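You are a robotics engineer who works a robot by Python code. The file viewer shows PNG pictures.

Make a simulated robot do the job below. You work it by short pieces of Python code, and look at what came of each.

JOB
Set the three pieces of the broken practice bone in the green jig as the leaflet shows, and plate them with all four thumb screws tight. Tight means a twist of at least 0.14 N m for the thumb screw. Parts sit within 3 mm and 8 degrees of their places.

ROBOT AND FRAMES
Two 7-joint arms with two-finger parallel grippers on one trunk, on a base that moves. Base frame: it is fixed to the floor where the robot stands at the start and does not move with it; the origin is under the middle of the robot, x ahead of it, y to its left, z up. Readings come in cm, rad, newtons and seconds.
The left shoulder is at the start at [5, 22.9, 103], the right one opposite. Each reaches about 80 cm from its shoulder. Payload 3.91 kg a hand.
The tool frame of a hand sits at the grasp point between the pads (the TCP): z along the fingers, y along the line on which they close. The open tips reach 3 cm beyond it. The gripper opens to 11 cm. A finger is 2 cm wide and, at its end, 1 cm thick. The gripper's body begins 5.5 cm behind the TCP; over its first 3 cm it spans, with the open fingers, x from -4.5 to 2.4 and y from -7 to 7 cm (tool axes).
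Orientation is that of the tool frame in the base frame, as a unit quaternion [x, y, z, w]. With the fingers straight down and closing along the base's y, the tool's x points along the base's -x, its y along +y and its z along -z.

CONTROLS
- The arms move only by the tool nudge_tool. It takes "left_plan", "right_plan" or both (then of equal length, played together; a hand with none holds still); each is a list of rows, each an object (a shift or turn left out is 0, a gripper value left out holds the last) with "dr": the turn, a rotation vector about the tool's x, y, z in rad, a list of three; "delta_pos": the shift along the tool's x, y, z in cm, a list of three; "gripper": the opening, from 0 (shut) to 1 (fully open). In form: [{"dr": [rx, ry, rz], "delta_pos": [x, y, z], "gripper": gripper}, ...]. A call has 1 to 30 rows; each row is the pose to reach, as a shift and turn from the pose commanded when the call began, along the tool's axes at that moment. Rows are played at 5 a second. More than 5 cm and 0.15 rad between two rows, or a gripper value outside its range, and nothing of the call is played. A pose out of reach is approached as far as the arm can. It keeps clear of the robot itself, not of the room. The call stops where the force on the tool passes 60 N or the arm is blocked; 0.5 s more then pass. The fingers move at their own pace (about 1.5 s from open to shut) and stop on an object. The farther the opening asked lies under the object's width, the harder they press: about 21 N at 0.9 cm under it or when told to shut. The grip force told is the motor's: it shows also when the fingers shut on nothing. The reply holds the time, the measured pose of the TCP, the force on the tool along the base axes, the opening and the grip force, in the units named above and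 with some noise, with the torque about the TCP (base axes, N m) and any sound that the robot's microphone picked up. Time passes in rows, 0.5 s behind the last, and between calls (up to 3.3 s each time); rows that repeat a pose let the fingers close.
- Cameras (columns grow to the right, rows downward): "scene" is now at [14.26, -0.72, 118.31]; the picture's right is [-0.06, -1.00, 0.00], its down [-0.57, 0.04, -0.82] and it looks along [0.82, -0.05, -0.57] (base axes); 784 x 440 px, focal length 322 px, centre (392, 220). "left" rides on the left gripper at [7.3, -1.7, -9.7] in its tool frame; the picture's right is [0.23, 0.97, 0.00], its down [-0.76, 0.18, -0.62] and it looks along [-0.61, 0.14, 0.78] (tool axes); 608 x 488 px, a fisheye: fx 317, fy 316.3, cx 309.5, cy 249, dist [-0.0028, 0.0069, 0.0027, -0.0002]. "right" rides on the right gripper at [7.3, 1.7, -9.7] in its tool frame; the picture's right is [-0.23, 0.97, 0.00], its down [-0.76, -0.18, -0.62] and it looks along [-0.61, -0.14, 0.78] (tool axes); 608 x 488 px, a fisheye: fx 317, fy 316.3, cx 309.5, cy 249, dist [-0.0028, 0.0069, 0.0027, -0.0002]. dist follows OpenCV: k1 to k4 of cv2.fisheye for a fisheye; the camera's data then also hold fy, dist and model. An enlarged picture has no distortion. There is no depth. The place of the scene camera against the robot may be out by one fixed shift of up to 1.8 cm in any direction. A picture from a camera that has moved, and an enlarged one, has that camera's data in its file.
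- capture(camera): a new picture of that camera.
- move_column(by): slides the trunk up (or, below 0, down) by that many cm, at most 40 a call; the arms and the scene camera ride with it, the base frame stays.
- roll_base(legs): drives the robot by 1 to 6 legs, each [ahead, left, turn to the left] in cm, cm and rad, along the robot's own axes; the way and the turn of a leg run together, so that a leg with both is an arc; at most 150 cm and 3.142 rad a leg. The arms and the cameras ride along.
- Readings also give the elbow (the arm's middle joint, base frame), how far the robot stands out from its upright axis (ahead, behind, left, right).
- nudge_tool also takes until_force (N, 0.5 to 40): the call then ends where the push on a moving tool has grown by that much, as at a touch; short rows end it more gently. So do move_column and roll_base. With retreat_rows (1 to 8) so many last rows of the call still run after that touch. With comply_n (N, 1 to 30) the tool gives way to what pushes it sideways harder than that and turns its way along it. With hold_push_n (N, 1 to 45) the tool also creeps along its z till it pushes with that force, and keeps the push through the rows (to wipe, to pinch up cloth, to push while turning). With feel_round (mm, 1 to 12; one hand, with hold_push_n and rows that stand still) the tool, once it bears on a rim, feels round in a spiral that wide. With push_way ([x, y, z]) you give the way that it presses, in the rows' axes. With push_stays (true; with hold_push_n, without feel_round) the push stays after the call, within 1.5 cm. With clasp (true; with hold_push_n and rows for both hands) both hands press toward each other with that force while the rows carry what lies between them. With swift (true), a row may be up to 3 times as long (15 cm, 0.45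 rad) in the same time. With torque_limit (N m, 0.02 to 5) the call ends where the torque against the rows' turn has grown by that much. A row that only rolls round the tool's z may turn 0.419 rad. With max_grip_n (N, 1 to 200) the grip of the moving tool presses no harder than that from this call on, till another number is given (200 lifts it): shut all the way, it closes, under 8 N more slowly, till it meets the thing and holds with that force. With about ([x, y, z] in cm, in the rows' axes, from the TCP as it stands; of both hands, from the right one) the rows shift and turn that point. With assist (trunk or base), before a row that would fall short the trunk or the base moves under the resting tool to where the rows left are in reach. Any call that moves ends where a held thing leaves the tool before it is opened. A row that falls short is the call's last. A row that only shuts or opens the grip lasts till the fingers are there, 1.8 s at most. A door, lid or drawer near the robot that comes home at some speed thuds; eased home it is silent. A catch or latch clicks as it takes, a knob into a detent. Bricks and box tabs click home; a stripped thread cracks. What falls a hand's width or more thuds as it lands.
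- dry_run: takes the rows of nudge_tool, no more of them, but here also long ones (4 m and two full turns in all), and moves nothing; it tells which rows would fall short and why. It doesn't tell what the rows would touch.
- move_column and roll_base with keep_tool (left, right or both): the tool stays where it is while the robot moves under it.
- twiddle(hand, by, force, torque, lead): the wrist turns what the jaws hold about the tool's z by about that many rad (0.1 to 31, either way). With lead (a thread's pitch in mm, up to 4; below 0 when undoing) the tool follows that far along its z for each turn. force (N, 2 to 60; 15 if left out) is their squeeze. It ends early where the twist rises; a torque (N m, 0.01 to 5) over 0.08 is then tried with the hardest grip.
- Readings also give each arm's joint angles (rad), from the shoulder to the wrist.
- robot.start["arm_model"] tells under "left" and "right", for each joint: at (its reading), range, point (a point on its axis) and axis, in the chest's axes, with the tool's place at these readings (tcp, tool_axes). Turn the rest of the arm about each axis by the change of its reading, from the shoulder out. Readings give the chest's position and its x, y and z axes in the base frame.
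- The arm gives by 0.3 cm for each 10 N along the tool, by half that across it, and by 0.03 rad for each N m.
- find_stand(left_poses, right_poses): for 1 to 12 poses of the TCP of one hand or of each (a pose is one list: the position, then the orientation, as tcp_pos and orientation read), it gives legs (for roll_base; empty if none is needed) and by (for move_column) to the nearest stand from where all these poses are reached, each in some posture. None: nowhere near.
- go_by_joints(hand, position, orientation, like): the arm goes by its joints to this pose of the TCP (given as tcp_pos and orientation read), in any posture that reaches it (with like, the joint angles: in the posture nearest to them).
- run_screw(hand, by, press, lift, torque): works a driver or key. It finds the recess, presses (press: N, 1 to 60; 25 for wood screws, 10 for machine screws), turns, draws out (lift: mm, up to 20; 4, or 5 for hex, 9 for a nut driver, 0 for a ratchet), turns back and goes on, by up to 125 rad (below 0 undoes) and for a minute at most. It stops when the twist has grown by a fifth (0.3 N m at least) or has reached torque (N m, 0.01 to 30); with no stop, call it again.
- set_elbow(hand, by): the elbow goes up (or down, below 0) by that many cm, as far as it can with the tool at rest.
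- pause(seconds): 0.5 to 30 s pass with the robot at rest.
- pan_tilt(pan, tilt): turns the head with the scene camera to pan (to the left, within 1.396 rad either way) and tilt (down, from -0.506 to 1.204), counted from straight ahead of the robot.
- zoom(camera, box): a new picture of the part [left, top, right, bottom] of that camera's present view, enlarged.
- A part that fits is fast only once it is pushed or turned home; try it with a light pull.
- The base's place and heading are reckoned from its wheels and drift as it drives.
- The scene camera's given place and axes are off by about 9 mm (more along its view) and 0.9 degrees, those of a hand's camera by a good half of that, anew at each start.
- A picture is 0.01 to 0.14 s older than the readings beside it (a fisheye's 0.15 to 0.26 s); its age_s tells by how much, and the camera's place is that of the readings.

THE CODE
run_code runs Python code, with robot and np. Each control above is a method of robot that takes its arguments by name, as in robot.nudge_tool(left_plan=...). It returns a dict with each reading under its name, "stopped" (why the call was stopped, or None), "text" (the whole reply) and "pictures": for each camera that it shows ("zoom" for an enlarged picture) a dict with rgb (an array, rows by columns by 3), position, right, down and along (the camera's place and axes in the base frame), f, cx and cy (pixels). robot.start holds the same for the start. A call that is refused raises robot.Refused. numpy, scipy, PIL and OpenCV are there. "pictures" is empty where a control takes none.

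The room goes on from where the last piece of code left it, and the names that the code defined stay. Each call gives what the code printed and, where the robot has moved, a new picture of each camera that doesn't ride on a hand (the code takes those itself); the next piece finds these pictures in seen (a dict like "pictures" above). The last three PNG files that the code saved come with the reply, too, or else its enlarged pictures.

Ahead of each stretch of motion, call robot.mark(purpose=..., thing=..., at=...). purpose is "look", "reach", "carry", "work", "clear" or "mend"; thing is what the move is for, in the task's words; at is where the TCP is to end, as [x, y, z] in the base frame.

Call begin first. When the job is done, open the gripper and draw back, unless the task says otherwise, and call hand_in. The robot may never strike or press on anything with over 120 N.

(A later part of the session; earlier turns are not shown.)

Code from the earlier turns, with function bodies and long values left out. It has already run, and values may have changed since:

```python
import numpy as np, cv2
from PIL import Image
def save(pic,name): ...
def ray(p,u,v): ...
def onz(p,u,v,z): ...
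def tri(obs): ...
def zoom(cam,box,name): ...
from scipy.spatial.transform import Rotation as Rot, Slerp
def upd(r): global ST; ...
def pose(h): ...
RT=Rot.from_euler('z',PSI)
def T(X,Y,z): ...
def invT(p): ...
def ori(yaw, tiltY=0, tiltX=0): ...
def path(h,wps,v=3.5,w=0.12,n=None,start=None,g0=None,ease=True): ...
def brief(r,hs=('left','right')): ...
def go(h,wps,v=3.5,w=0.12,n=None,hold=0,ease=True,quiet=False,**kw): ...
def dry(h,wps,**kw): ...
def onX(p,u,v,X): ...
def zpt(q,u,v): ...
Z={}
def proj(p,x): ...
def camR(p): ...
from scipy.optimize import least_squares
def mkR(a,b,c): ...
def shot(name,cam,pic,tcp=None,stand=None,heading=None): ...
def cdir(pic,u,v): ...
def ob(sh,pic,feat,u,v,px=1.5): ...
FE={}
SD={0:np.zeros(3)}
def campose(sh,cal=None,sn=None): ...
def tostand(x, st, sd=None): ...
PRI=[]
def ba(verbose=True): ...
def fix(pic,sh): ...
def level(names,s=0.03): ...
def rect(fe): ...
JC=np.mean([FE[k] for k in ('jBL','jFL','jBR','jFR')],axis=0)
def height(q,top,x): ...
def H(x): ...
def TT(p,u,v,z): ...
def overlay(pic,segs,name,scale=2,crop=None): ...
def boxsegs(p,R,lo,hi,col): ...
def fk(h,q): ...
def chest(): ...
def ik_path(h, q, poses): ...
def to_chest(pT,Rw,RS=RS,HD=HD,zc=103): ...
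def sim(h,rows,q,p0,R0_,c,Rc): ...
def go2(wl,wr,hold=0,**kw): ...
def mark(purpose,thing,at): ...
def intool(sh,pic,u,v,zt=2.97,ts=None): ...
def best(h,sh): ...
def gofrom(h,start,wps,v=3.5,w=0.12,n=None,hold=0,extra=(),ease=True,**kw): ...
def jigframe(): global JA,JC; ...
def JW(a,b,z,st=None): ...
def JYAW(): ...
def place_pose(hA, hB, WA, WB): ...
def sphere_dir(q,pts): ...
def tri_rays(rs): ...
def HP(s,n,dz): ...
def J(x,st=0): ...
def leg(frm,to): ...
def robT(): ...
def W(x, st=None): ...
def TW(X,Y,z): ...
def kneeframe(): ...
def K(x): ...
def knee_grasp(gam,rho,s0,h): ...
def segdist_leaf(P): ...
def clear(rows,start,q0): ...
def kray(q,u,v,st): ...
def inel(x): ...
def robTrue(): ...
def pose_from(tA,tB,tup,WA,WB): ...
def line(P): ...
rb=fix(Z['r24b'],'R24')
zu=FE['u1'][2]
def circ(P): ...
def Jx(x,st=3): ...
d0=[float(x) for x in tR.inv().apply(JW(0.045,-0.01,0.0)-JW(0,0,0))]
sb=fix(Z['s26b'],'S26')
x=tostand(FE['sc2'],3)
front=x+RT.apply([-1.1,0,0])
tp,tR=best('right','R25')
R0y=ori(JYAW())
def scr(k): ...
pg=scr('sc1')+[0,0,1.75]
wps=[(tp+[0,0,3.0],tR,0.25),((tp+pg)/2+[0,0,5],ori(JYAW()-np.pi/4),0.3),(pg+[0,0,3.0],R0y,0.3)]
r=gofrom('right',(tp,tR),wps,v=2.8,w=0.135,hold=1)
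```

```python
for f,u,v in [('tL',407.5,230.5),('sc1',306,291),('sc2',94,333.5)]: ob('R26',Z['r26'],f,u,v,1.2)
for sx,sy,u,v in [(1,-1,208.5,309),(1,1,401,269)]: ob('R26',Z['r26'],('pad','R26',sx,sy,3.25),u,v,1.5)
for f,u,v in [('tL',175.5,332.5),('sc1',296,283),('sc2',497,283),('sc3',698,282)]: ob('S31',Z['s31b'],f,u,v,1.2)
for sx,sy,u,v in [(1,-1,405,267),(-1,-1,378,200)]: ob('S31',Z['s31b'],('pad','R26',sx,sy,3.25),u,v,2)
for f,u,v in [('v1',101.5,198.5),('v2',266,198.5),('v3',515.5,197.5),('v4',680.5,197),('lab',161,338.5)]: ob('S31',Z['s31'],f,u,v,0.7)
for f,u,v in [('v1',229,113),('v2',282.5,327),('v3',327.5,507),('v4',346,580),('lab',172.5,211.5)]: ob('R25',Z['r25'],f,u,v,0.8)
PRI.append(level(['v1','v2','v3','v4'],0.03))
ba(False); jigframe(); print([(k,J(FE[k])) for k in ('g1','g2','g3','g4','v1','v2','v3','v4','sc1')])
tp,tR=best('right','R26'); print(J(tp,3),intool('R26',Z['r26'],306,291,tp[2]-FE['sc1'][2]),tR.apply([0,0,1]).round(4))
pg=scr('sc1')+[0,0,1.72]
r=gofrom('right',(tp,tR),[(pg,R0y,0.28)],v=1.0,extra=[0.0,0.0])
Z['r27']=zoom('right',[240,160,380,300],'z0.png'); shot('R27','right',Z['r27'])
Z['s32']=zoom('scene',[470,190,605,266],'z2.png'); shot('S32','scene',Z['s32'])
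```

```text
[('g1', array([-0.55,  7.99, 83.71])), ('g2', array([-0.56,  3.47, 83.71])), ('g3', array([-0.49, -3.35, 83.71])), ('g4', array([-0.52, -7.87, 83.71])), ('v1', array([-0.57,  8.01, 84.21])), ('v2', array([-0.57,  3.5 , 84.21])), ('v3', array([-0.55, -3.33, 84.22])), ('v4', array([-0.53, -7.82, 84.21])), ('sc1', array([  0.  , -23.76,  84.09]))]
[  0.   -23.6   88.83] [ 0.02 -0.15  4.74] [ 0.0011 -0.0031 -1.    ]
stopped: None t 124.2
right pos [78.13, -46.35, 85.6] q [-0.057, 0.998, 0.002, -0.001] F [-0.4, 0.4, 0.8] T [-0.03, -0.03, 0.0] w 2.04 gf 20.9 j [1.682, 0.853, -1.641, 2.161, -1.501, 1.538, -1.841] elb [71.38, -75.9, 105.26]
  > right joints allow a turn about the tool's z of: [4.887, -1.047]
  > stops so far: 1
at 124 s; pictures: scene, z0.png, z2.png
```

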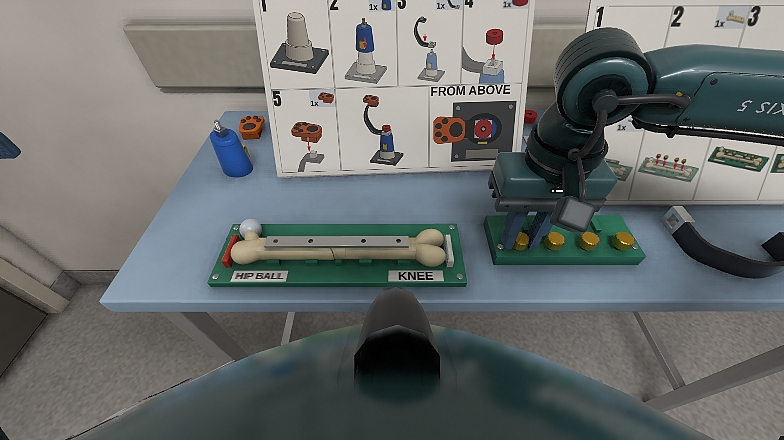

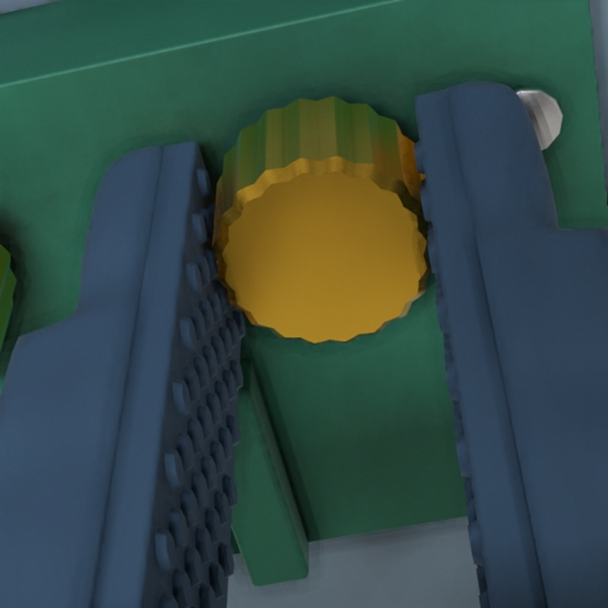

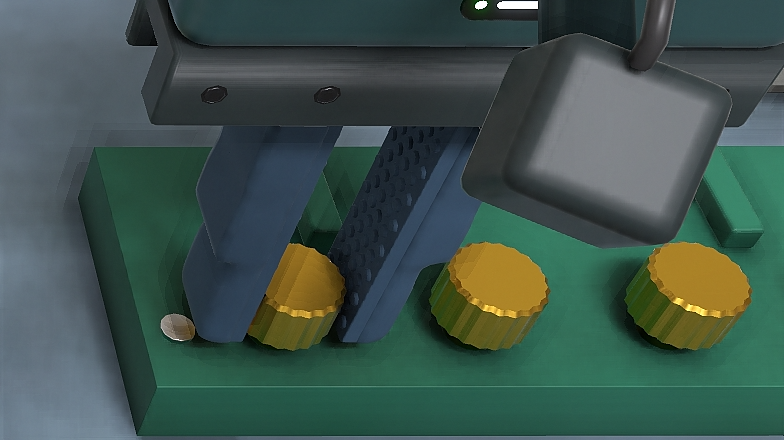

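```python
ob('R27',Z['r27'],'tL',527,119,4); ob('S32',Z['s32'],'tL',178,327,1.2); ob('S32',Z['s32'],'sc3',701.5,277,1.2); ba(False)
tp,tR=best('right','R27'); szt=tp[2]-FE['sc1'][2]; print(szt,intool('R27',Z['r27'],323,256,szt))
V=[tostand((FE['v%d'%i]+FE['g%d'%i])/2,3) for i in (1,2,3,4)]; ZP=84.2
mark('carry','first thumb screw to the outer hole of the hip piece',np.r_[V[0][:2],88.5])
r=gofrom('right',(tp,tR),[(tp+[0,0,4.4],tR)],v=0.8,until_force=8)
Z['r28']=zoom('right',[240,160,380,300],'z0.png'); shot('R28','right',Z['r28'])
Z['s33']=zoom('scene',[470,185,605,261],'z2.png'); shot('S33','scene',Z['s33'])
```

```text
1.6690176938908081 [ 0.14 -0.    1.67]
stopped: None t 126.5
right pos [78.03, -46.37, 90.26] q [-0.057, 0.998, 0.002, -0.001] F [0.6, 0.4, -0.3] T [0.0, 0.01, 0.0] w 2.04 gf 20.9 j [1.758, 0.85, -1.567, 2.142, -1.388, 1.62, -1.848] elb [70.87, -75.63, 107.18]
  > right joints allow a turn about the tool's z of: [4.887, -1.047]
  > stops so far: 1
at 127 s; pictures: scene, z0.png, z2.png
```

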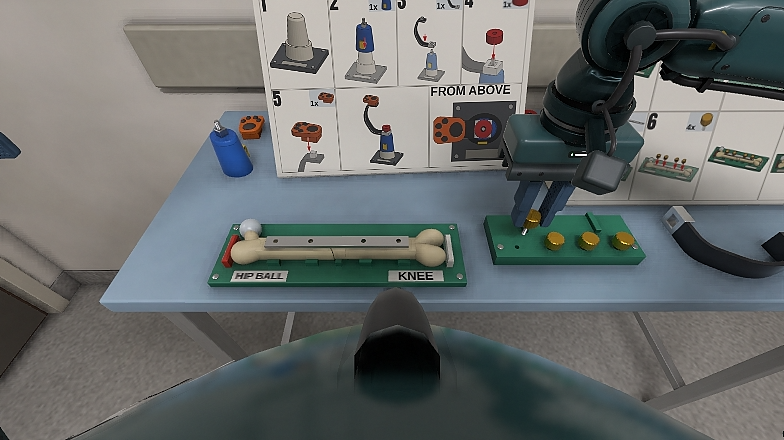

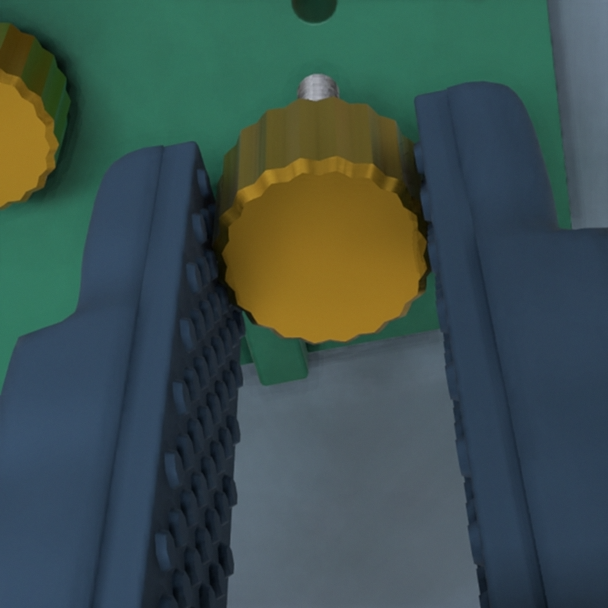

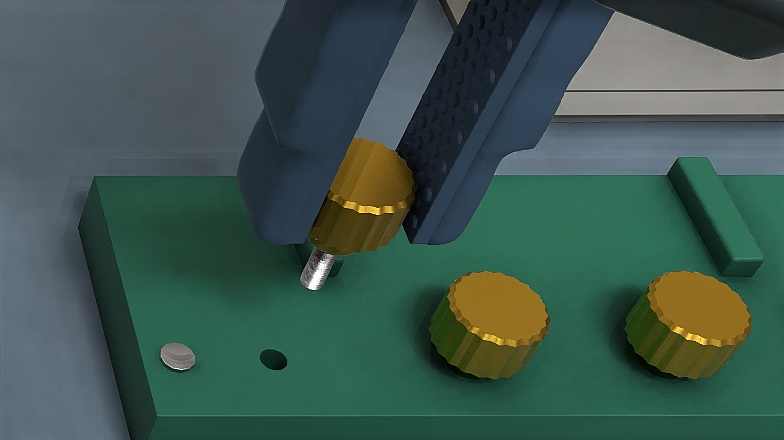

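```python
Image.fromarray(Z['s33']['rgb']).crop((280,220,370,310)).resize((720,720),Image.BICUBIC).save('z0.png')
ob('S33',Z['s33'],'tL',177.5,356.5,1.2); ob('S33',Z['s33'],'sc3',701.5,306,1.2); ob('S33',Z['s33'],'th1',273.5,359.5,1); ob('R28',Z['r28'],'th1',314,1,4)
for sx,sy,u,v in [(1,-1,411,244)]: ob('S33',Z['s33'],('pad','R28',sx,sy,2.08),u,v,2)
ba(False); tp,tR=best('right','R28'); print(J(FE['th1']),J(tp,3))
x,res=tri([(fix(Z['s33'],'S33'),312,281.5),(fix(Z['r28'],'R28'),317.5,90)]); tip=tR.inv().apply(x-tp); print('tip',tip.round(2),res)
print('shank r',np.linalg.norm(intool('R28',Z['r28'],297,95,tip[2]-0.1)-intool('R28',Z['r28'],339,90,tip[2]-0.1))/2)
for z in (5.2,5.5,5.8,6.1): print(z,intool('R28',Z['r28'],317.5,90,z),intool('S33',Z['s33'],312,281.5,z,ts='R28'))
```

```text
[ 6.000e-02 -2.381e+01  8.203e+01] [ 5.000e-02 -2.380e+01  9.028e+01]
tip [0.13 0.   5.23] [0.01 0.01]
shank r 0.25124689052802224
5.2 [ 0.15 -0.    5.2 ] [0.14 0.02 5.2 ]
5.5 [ 0.01 -0.03  5.5 ] [-0.11 -0.14  5.5 ]
5.8 [-0.14 -0.06  5.8 ] [-0.36 -0.29  5.8 ]
6.1 [-0.28 -0.08  6.1 ] [-0.6  -0.45  6.1 ]
at 127 s; pictures: z0.png
```

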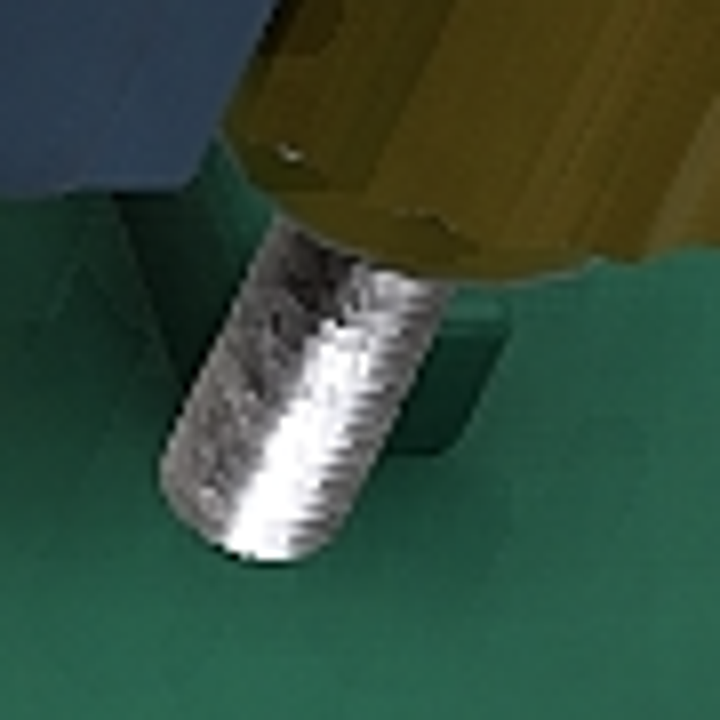

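```python
def hover(i,tip,h=0.4): 
    x=V[i].copy(); x[2]=ZP+h; return x-R0y.apply(tip)
ph=hover(0,tip)
wps=[((tp*0.7+ph*0.3)+[0,0,1.4],R0y),(tp*0.15+ph*0.85+[0,0,1.2],R0y),(ph,R0y)]
r=gofrom('right',(tp,tR),wps,v=3.0,hold=2)
Z['r29']=zoom('right',[240,130,380,270],'z0.png'); shot('R29','right',Z['r29'])
Z['s34']=zoom('scene',[230,200,361,274],'z2.png'); shot('S34','scene',Z['s34'])
```

```text
stopped: None t 129.7
right pos [73.64, -15.04, 89.63] q [-0.061, 0.998, 0.001, 0.002] F [0.1, 0.6, -0.6] T [0.01, 0.01, -0.01] w 2.04 gf 21.0 j [1.758, -0.197, -1.585, 1.407, -1.388, 1.553, -1.553] elb [75.87, -45.08, 108.98]
  > right joints allow a turn about the tool's z of: [4.712, -1.396]
  > stops so far: 1
at 130 s; pictures: scene, z0.png, z2.png
```

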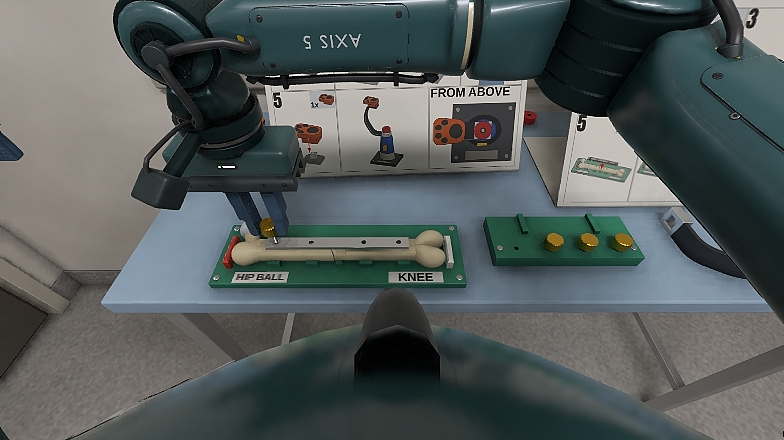

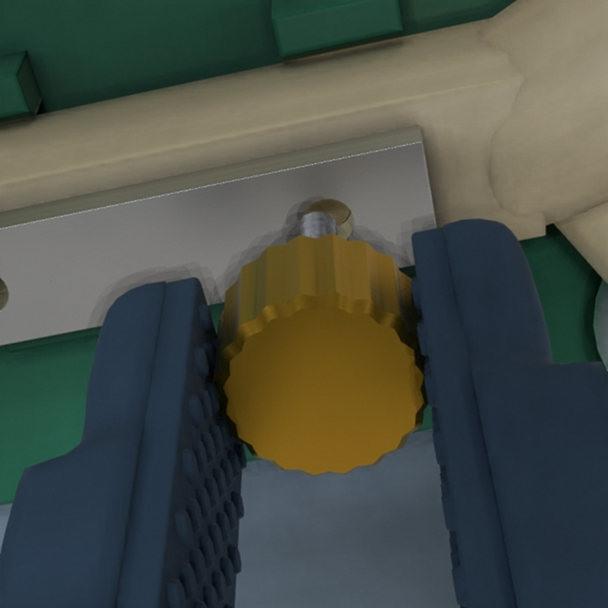

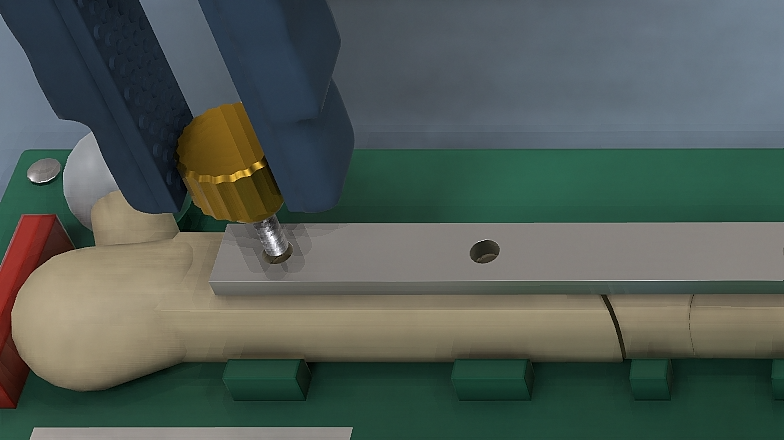

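```python
def big(q,cx,cy,hw,name,k=None):
    k=k or 600//(2*hw); im=Image.fromarray(q['rgb']).crop((cx-hw,cy-hw,cx+hw,cy+hw)).resize((2*hw*k,2*hw*k),Image.BICUBIC); im.save(name); print(name,'origin',cx-hw,cy-hw,'scale',k)
big(Z['r29'],322,222,50,'z0.png'); big(Z['s34'],276,245,30,'z1.png')
```

```text
z0.png origin 272 172 scale 6
z1.png origin 246 215 scale 10
at 130 s; pictures: z0.png, z1.png
```

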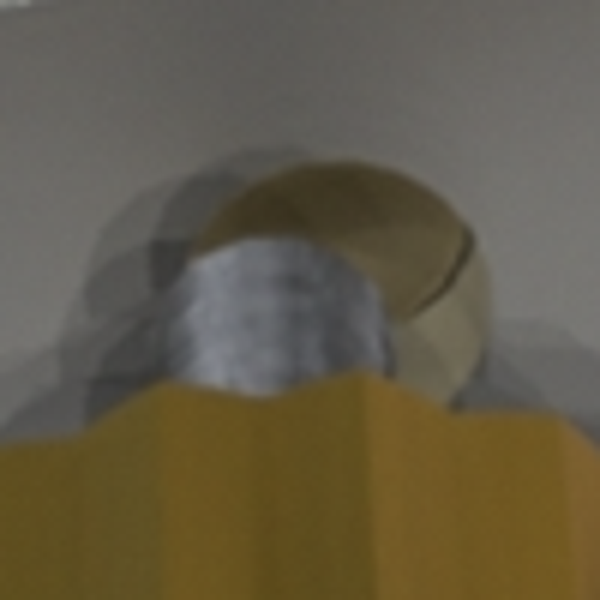

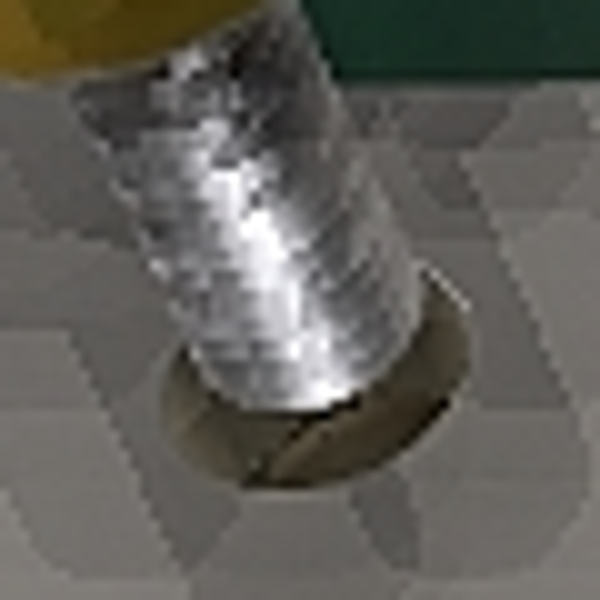

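```python
def tipoff(i,hs,hq,hh,ht,ss,sq,sh_,st_,tip):
    H0=tostand(FE['v%d'%(i+1)],3); a=fix(hq,hs); b=fix(sq,ss); tp,tR=best('right',hs); h0=(tp+tR.apply(tip))[2]-H0[2]
    Rj=Rot.from_euler('z',JYAW())
    def f(x):
        X=H0+Rj.apply(x)
        return np.r_[(proj(a,X)-proj(a,H0)-(np.array(ht)-hh))/1.5,(proj(b,X)-proj(b,H0)-(np.array(st_)-sh_))/0.6,(x[2]-h0)/0.08]
    s=least_squares(f,[0,0,h0]); print('tip minus hole (a,b,h)',s.x.round(3),'h0',round(h0,2),'res',s.fun.round(1),'sd',np.sqrt(np.diag(np.linalg.inv(s.jac.T@s.jac))).round(3)); return s.x
ob('R29',Z['r29'],'v1',327.8,222.8,2); ob('S34',Z['s34'],'v1',277.6,252.2,1); ob('S34',Z['s34'],'v2',484.5,251.5,0.7); ob('S34',Z['s34'],'jBL',44,171,1); ba(False)
off=tipoff(0,'R29',Z['r29'],(327.8,222.8),(318,228.8),'S34',Z['s34'],(277.6,252.2),(276.8,247.2),tip)
print(J(best('right','R29')[0],3),best('right','R29')[1].apply([0,0,1]).round(4))
```

```text
tip minus hole (a,b,h) [-0.117 -0.104  0.333] h0 0.34 res [ 0.  -0.3  0.1 -0.2 -0.1] sd [0.025 0.014 0.035]
[-0.63  7.86 89.76] [ 5.3e-03 -7.0e-04 -1.0e+00]
at 130 s; pictures: none, as the robot has not moved
```

```python
def insert(sh,off,bias=(0,0),depth=1.35,force=2.5):
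    tp,tR=best('right',sh); dd=JW(bias[0]-off[0],bias[1]-off[1],0)-JW(0,0,0); rows=[]
    zs=[-0.03,-0.1]+list(np.arange(-0.25,-(off[2]+depth)-0.01,-0.17))
    for dz in zs: rows+=path('right',[(tp+dd+[0,0,dz],tR)],n=1,start=(tp,tR))
    r=upd(robot.nudge_tool(right_plan=rows,until_force=force)); brief(r,('right',)); print('went down',round(tp[2]-pose('right')[0][2],2),'tip below plate top',round(tp[2]-pose('right')[0][2]-off[2],2)); return r
r=insert('R29',off,(0.01,-0.01))
Z['r30']=zoom('right',[240,130,380,270],'z0.png'); shot('R30','right',Z['r30'])
Z['s35']=zoom('scene',[230,200,361,274],'z2.png'); shot('S35','scene',Z['s35'])
```

```text
stopped: stopped in row 8 (right hand): the force on the tool changed by as much as was asked; the commanded pose now lies on the row's line, as far along as the tool got t 131.8
right pos [73.91, -14.89, 88.85] q [-0.061, 0.998, -0.001, 0.002] F [-0.5, -1.2, -0.4] T [-0.06, -0.01, 0.02] w 2.04 gf 20.7 j [1.744, -0.206, -1.597, 1.395, -1.398, 1.543, -1.559] elb [75.85, -44.55, 108.34]
  > right joints allow a turn about the tool's z of: [4.712, -1.396]
  > stops so far: 1
  > stopped in row 8 (right hand): the force on the tool changed by as much as was asked; the commanded pose now lies on the row's line, as far along as the tool got
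went down 0.91 tip below plate top 0.58
at 132 s; pictures: scene, z0.png, z2.png
```

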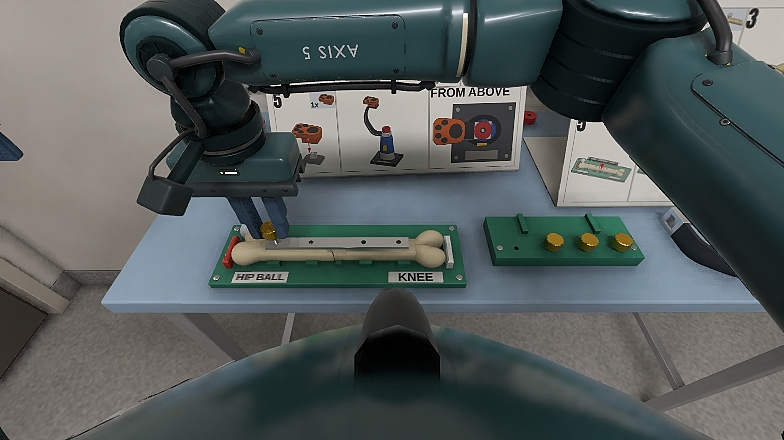

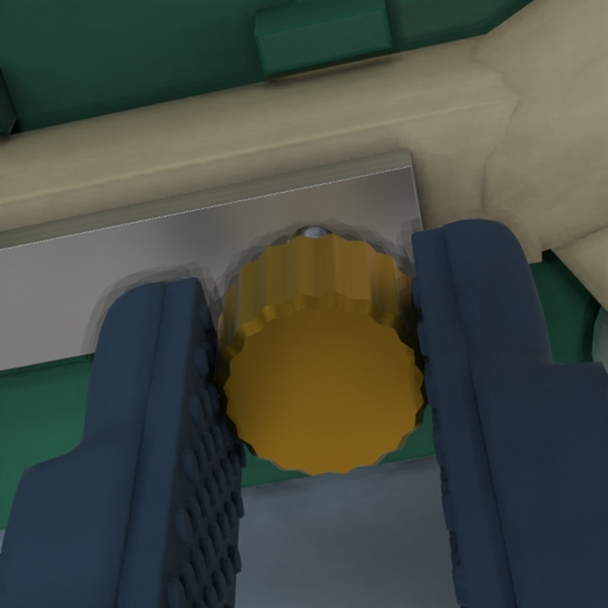

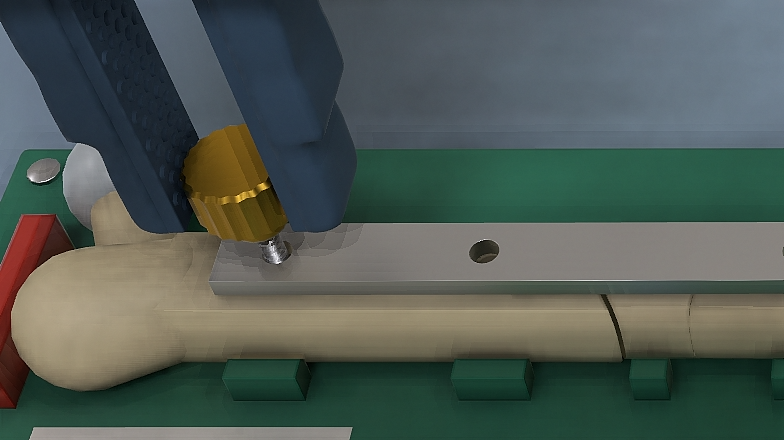

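```python
mark('work','first thumb screw: start it in the thread',pose('right')[0])
rows=[{'dr':[0,0,float(a)]} for a in np.linspace(0,np.pi,9)[1:]]
r=upd(robot.nudge_tool(right_plan=rows,about=[float(tip[0]),0,0],hold_push_n=4,torque_limit=0.12)); brief(r,('right',))
Z['r31']=zoom('right',[240,130,380,270],'z0.png'); shot('R31','right',Z['r31'])
Z['s36']=zoom('scene',[230,200,361,274],'z2.png'); shot('S36','scene',Z['s36'])
```

```text
stopped: None t 134.2
right pos [73.69, -14.94, 88.08] q [0.998, 0.058, 0.001, 0.001] F [1.6, -2.5, 5.0] T [-0.02, -0.03, 0.01] w 2.04 gf 21.3 j [1.895, -0.222, -1.773, 1.403, -1.206, 1.367, 1.55] elb [74.82, -44.2, 112.64]
  > right joints allow a turn about the tool's z of: [1.571, -4.538]
  > stops so far: 1
at 134 s; pictures: scene, z0.png, z2.png
```

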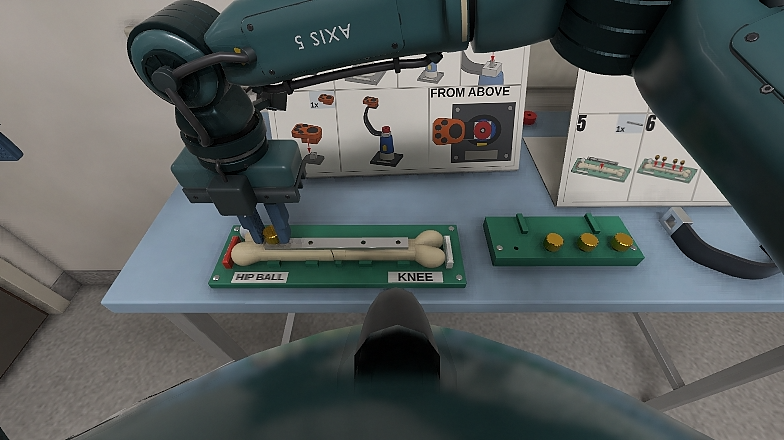

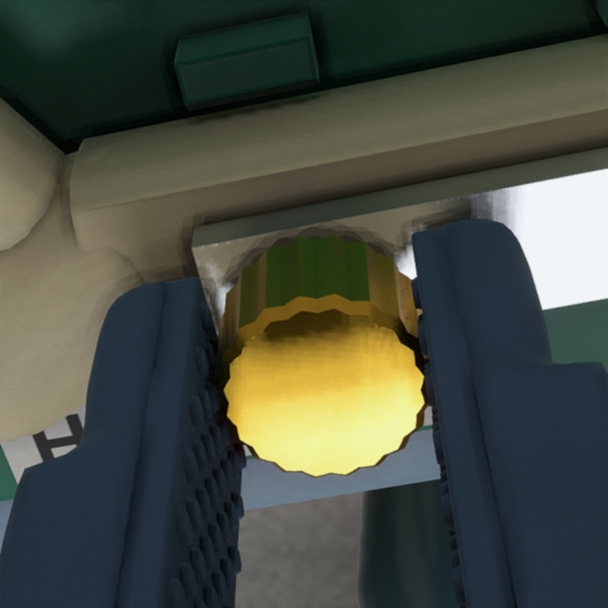

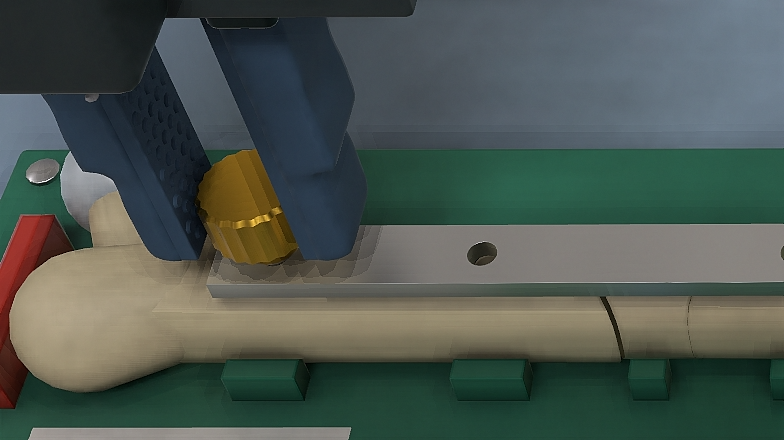

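```python
Z['s36b']=zoom('scene',[255,200,420,293],'z1.png')
Z['s36c']=zoom('scene',[345,222,415,262],'z0.png')
ob('S36',Z['s36'],'jBL',42.5,171.5,1); ob('S36',Z['s36'],'lab',351.5,427.5,1); ob('S34',Z['s34'],'lab',353,427.5,1)
ba(False); s36=fix(Z['s36'],'S36'); print(J(onz(s36,482,253.5,FE['v2'][2]),3), J(best('right','R31')[0],3))
```

```text
[-0.62  3.48 84.19] [-0.64  7.96 88.15]
at 134 s; pictures: z1.png, z0.png
```

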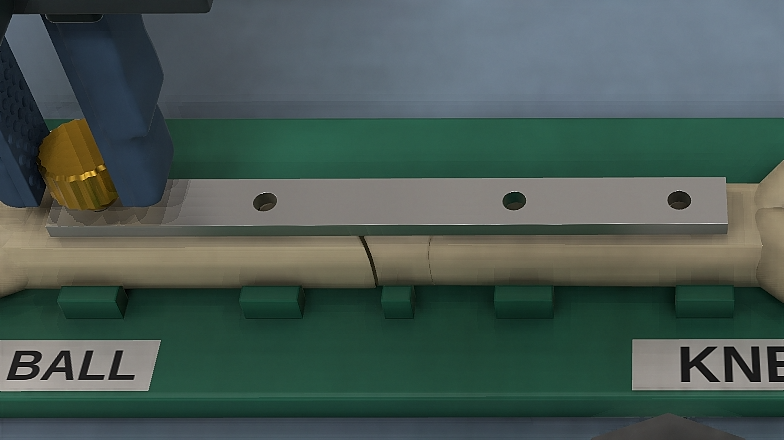

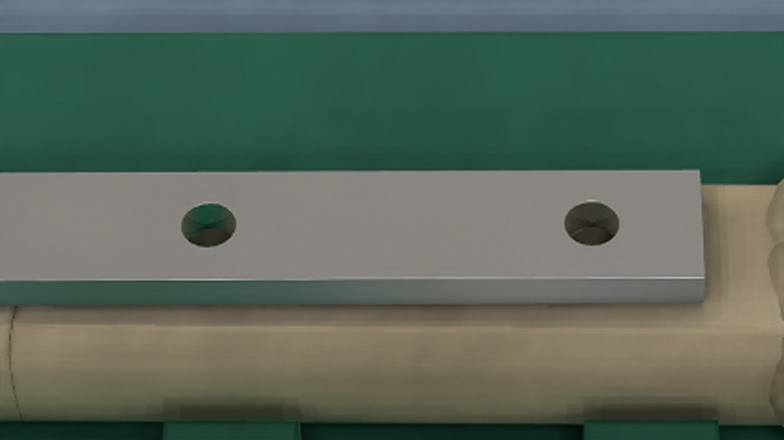

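```python
Rm90=ori(JYAW()-np.pi/2)
def yawof(R_):
    x=R_.apply([-1,0,0]); return np.arctan2(x[1],x[0])
def fetch(sh,k,name,tag):
    tp,tR=best('right',sh); pg=scr(k)+[0,0,1.7]
    mark('clear','thumb screw started in the bone',tp+[0,0,2.5])
    y1=JYAW()-np.pi/2; y0=y1+((yawof(tR)-y1+np.pi)%(2*np.pi)-np.pi)
    wps=[(tp+[0,0,2.6],tR,0.28),(tp*0.5+pg*0.5+[0,0,4.6],ori((y0+y1)/2),0.3),(pg+[0,0,2.8],Rm90,0.3),(pg,Rm90,0.29)]
    rows=[{'gripper':0.27}]+path('right',wps,v=3.2,w=0.14,start=(tp,tR),g0=0.27); rows+=[rows[-1],{**rows[-1],'gripper':0.0},{**rows[-1],'gripper':0.0}]
    print(len(rows)); mark('reach',name,pg)
    r=upd(robot.nudge_tool(right_plan=rows)); brief(r,('right',))
    Z[tag]=zoom('right',[240,160,380,300],'z0.png'); shot(tag.upper(),'right',Z[tag])
fetch('R31','sc2','second thumb screw','r32')
Z['s37']=zoom('scene',[255,200,420,293],'z1.png'); shot('S37','scene',Z['s37'])
```

```text
20
stopped: None t 139.7
right pos [78.53, -50.61, 85.68] q [0.663, 0.749, -0.001, 0.0] F [-0.2, 1.0, 0.0] T [0.0, 0.01, 0.01] w 2.04 gf 21.4 j [1.782, 0.984, -1.77, 2.182, -1.487, 1.489, -0.401] elb [68.26, -78.73, 107.07]
  > right joints allow a turn about the tool's z of: [3.316, -2.618]
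  > stops so far: 1
at 140 s; pictures: scene, z0.png, z1.png
```

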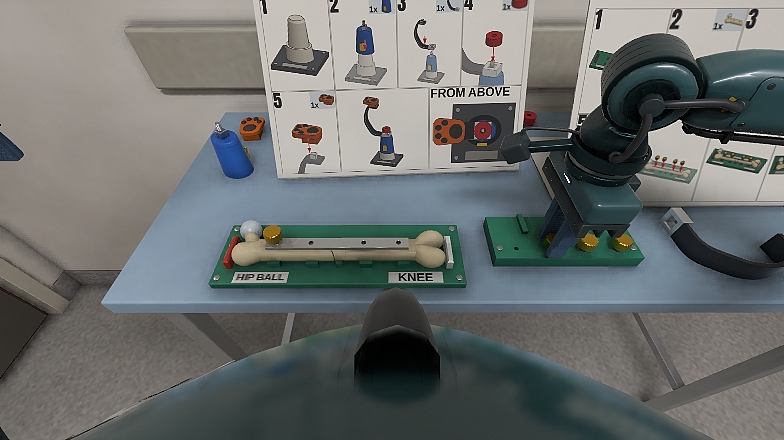

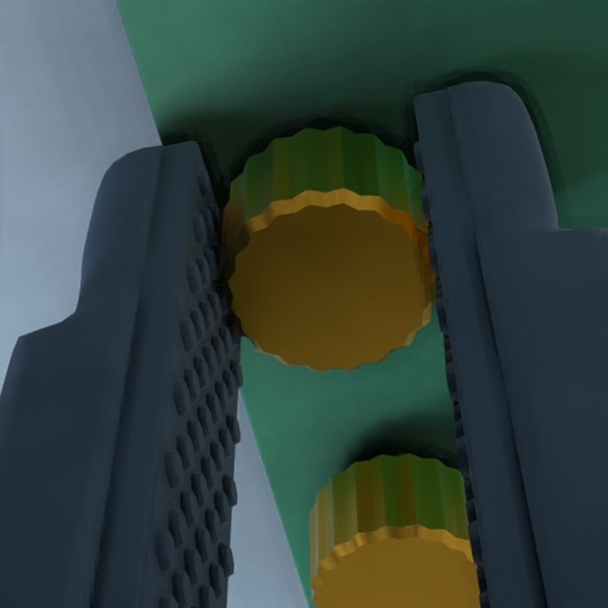

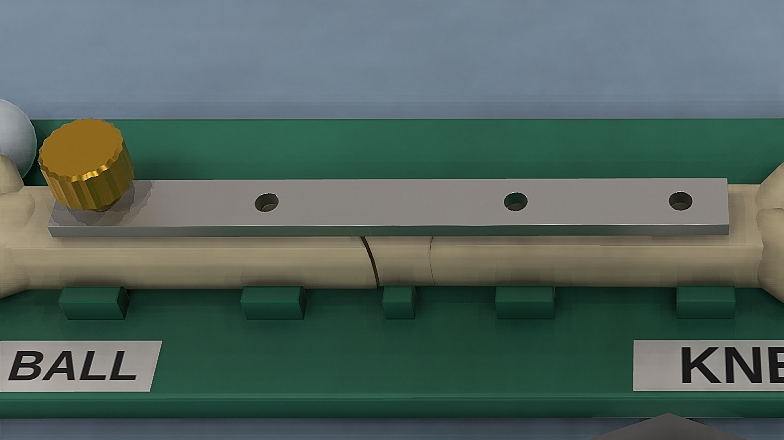

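```python
ob('S37',Z['s37'],'lab',162.5,340.5,0.7); ba(False); s37=fix(Z['s37'],'S37'); ZP=FE['v2'][2]
for i,(u,v) in ((2,(266.5,202)),(3,(515.5,201.5)),(4,(680.5,201))):
    x=onz(s37,u,v,ZP); print(i,J(x,3),'bone',J(FE['g%d'%i])); V[i-1]=(x+tostand(FE['g%d'%i],3))/2
print('screw 1 top',[J(onz(s37,81,146,z),3) for z in (86.3,86.5,86.7)])
tp,tR=best('right','R32'); szt=tp[2]-FE['sc2'][2]; hc=intool('R32',Z['r32'],331,287,szt); print(hc)
tip=hc+[0,0,3.56]
def carry(sh,i,tip,name,tag,stag,box):
    tp,tR=best('right',sh); ph=hover(i,tip,0.38); y1=JYAW()-np.pi/2
    mark('carry',name,ph-[0,0,1.7])
    up=np.r_[tp[:2],89.0]
    wps=[(up,tR),(np.r_[(tp*0.65+ph*0.35)[:2],92.0],ori(y1+0.55)),(np.r_[(tp*0.12+ph*0.88)[:2],91.8],ori(y1+1.4)),(ph,R0y)]
    r=gofrom('right',(tp,tR),wps,v=2.6,w=0.13,hold=2)
    Z[tag]=zoom('right',[240,130,380,270],'z0.png'); shot(tag.upper(),'right',Z[tag])
    Z[stag]=zoom('scene',box,'z1.png'); shot(stag.upper(),'scene',Z[stag])
carry('R32',3,tip,'second thumb screw to the outer hole of the knee piece','r33','s38',[325,205,456,279])
```

```text
2 [-0.61  3.48 84.19] bone [-0.55  3.44 83.69]
3 [-0.61 -3.34 84.19] bone [-0.48 -3.38 83.69]
4 [-0.59 -7.85 84.19] bone [-0.52 -7.89 83.69]
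screw 1 top [array([-0.36,  8.03, 86.3 ]), array([-0.53,  7.93, 86.5 ]), array([-0.7 ,  7.83, 86.7 ])]
[-0.23  0.    1.66]
stopped: None t 143.4
right pos [75.32, -30.71, 89.68] q [-0.057, 0.998, 0.001, -0.001] F [0.8, -0.6, -0.2] T [0.0, -0.02, 0.01] w 2.04 gf 21.0 j [1.761, 0.316, -1.592, 1.916, -1.386, 1.545, -1.55] elb [77.75, -60.73, 108.93]
  > right joints allow a turn about the tool's z of: [5.411, -1.396]
  > stops so far: 1
at 143 s; pictures: scene, z0.png, z1.png
```

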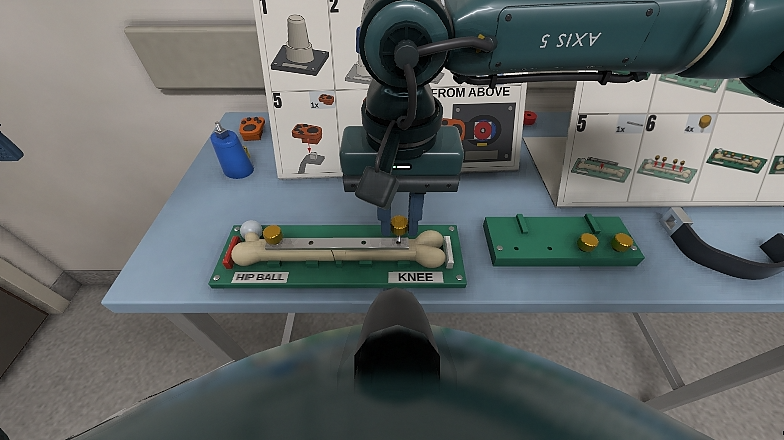

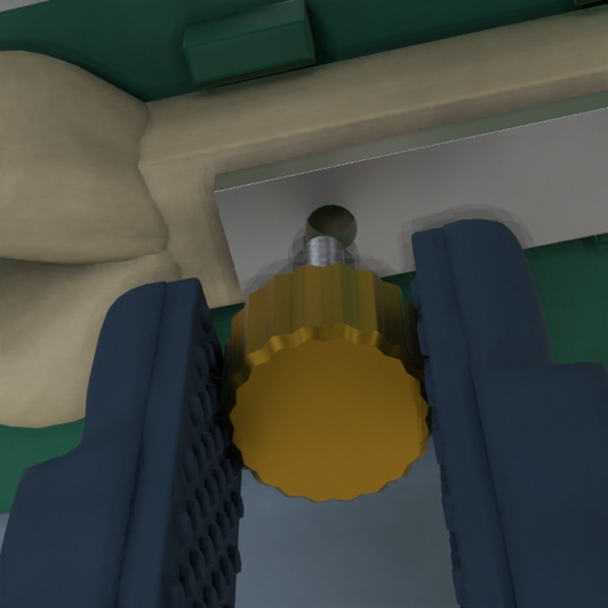

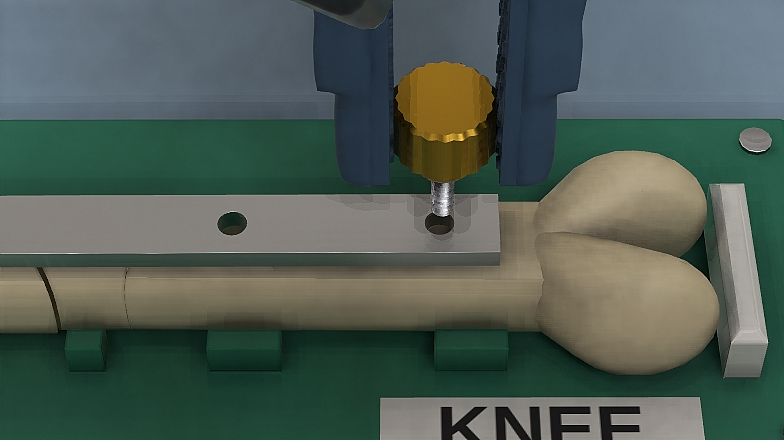

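```python
big(Z['r33'],328,238,50,'z0.png'); big(Z['s38'],441,212,30,'z1.png')
```

```text
z0.png origin 278 188 scale 6
z1.png origin 411 182 scale 10
at 143 s; pictures: z0.png, z1.png
```

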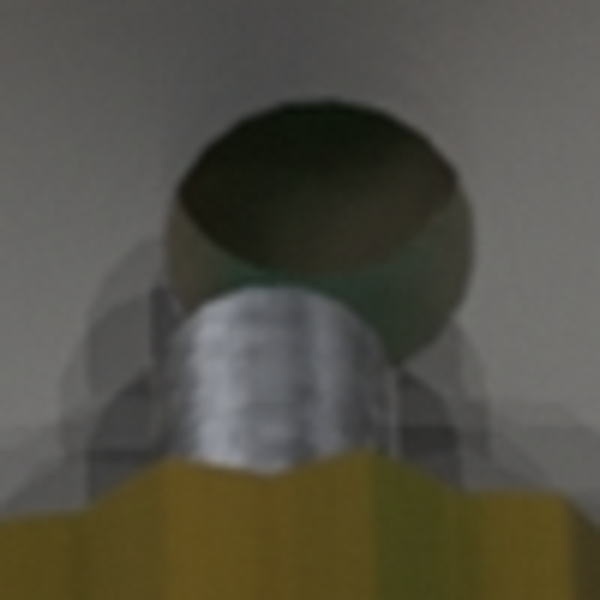

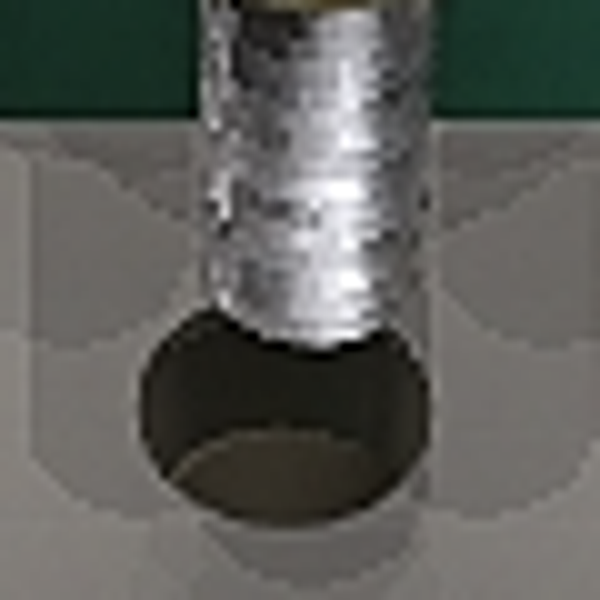

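```python
off=tipoff(3,'R33',Z['r33'],(331.2,228),(324.5,253.2),'S38',Z['s38'],(439.5,222.7),(442.5,207.8),tip)
r=insert('R33',off,(0.04,-0.02),depth=1.3)
Z['r34']=zoom('right',[240,130,380,270],'z0.png'); shot('R34','right',Z['r34'])
Z['s39']=zoom('scene',[325,205,456,279],'z1.png'); shot('S39','scene',Z['s39'])
```

```text
tip minus hole (a,b,h) [ 0.121 -0.082  0.374] h0 0.34 res [ 2.  -0.7  1.5 -0.2  0.4] sd [0.044 0.011 0.061]
stopped: None t 146.0
right pos [75.45, -30.64, 88.09] q [-0.056, 0.998, 0.0, -0.001] F [-0.1, -1.0, -0.9] T [0.02, 0.0, 0.02] w 2.04 gf 20.8 j [1.735, 0.314, -1.614, 1.925, -1.422, 1.522, -1.541] elb [77.67, -60.39, 107.91]
  > right joints allow a turn about the tool's z of: [5.411, -1.396]
  > stops so far: 1
went down 1.66 tip below plate top 1.29
at 146 s; pictures: scene, z0.png, z1.png
```

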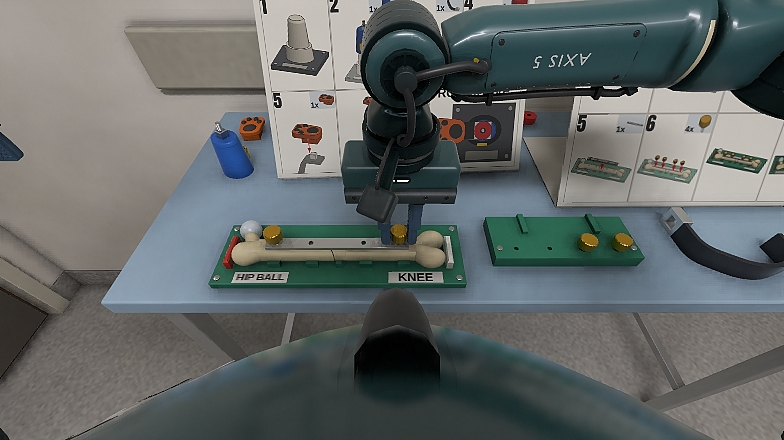

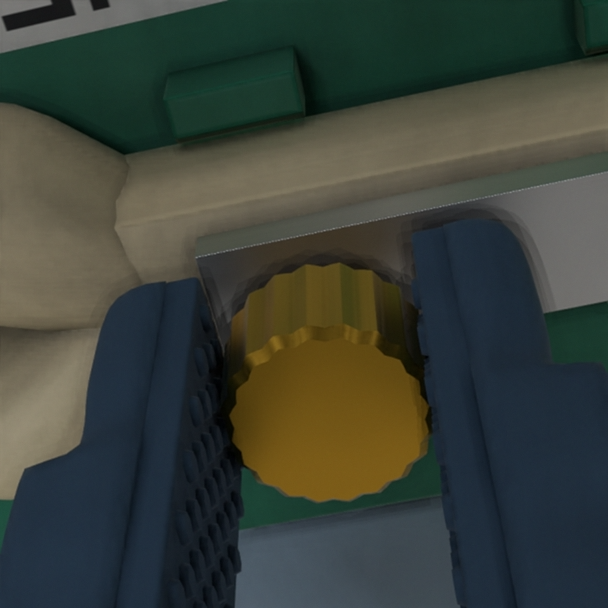

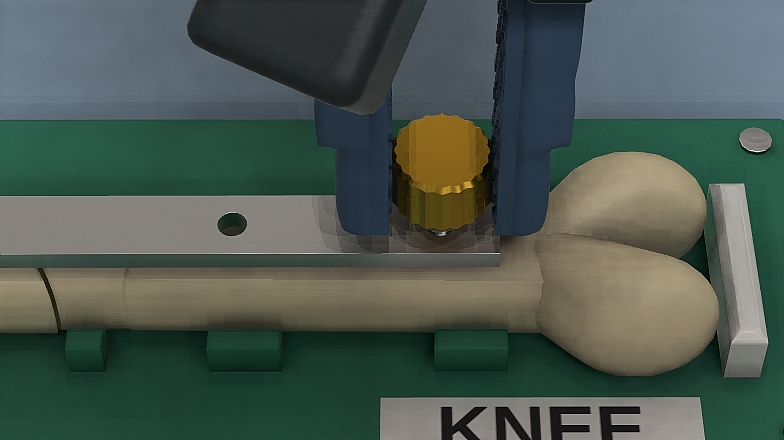

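```python
def startthread(name,tip,tag,stag,box):
    mark('work',name+': start it in the thread',pose('right')[0])
    rows=[{'dr':[0,0,float(a)]} for a in np.linspace(0,np.pi,9)[1:]]
    r=upd(robot.nudge_tool(right_plan=rows,about=[float(tip[0]),0,0],hold_push_n=4,torque_limit=0.12)); brief(r,('right',))
    Z[tag]=zoom('right',[240,130,380,270],'z0.png'); shot(tag.upper(),'right',Z[tag])
    Z[stag]=zoom('scene',box,'z1.png'); shot(stag.upper(),'scene',Z[stag])
startthread('second thumb screw',tip,'r35','s40',[325,205,456,279])
```

```text
stopped: None t 148.4
right pos [75.87, -30.6, 87.96] q [0.998, 0.059, 0.002, -0.001] F [0.9, -0.3, 5.8] T [-0.08, 0.0, 0.04] w 2.04 gf 21.1 j [1.85, 0.302, -1.738, 1.913, -1.347, 1.405, 1.564] elb [77.33, -60.36, 111.42]
  > right joints allow a turn about the tool's z of: [2.269, -4.538]
  > stops so far: 1
at 148 s; pictures: scene, z0.png, z1.png
```

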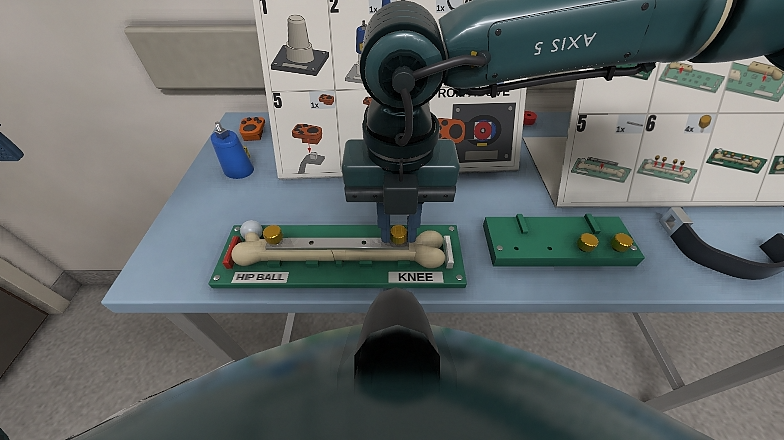

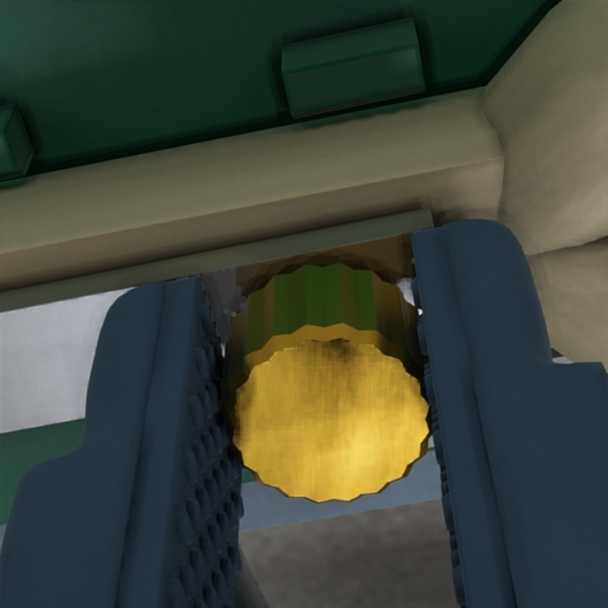

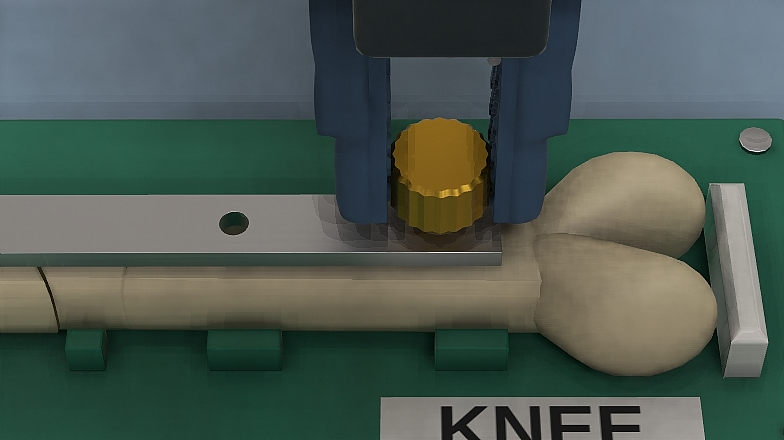

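```python
_scr=scr
def scr(k): return _scr(k)+JW(0,-0.1,0)-JW(0,0,0)
fetch('R35','sc3','third thumb screw','r36')
Z['s41']=zoom('scene',[255,200,420,293],'z1.png'); shot('S41','scene',Z['s41'])
```

```text
20
stopped: None t 153.5
right pos [79.19, -55.4, 85.52] q [0.663, 0.748, 0.0, -0.003] F [-0.1, -0.2, 0.2] T [0.01, 0.01, -0.05] w 2.04 gf 20.8 j [1.696, 1.147, -1.677, 2.176, -1.518, 1.546, -0.553] elb [64.7, -82.07, 105.12]
  > right joints allow a turn about the tool's z of: [3.491, -2.443]
  > stops so far: 1
at 154 s; pictures: scene, z0.png, z1.png
```

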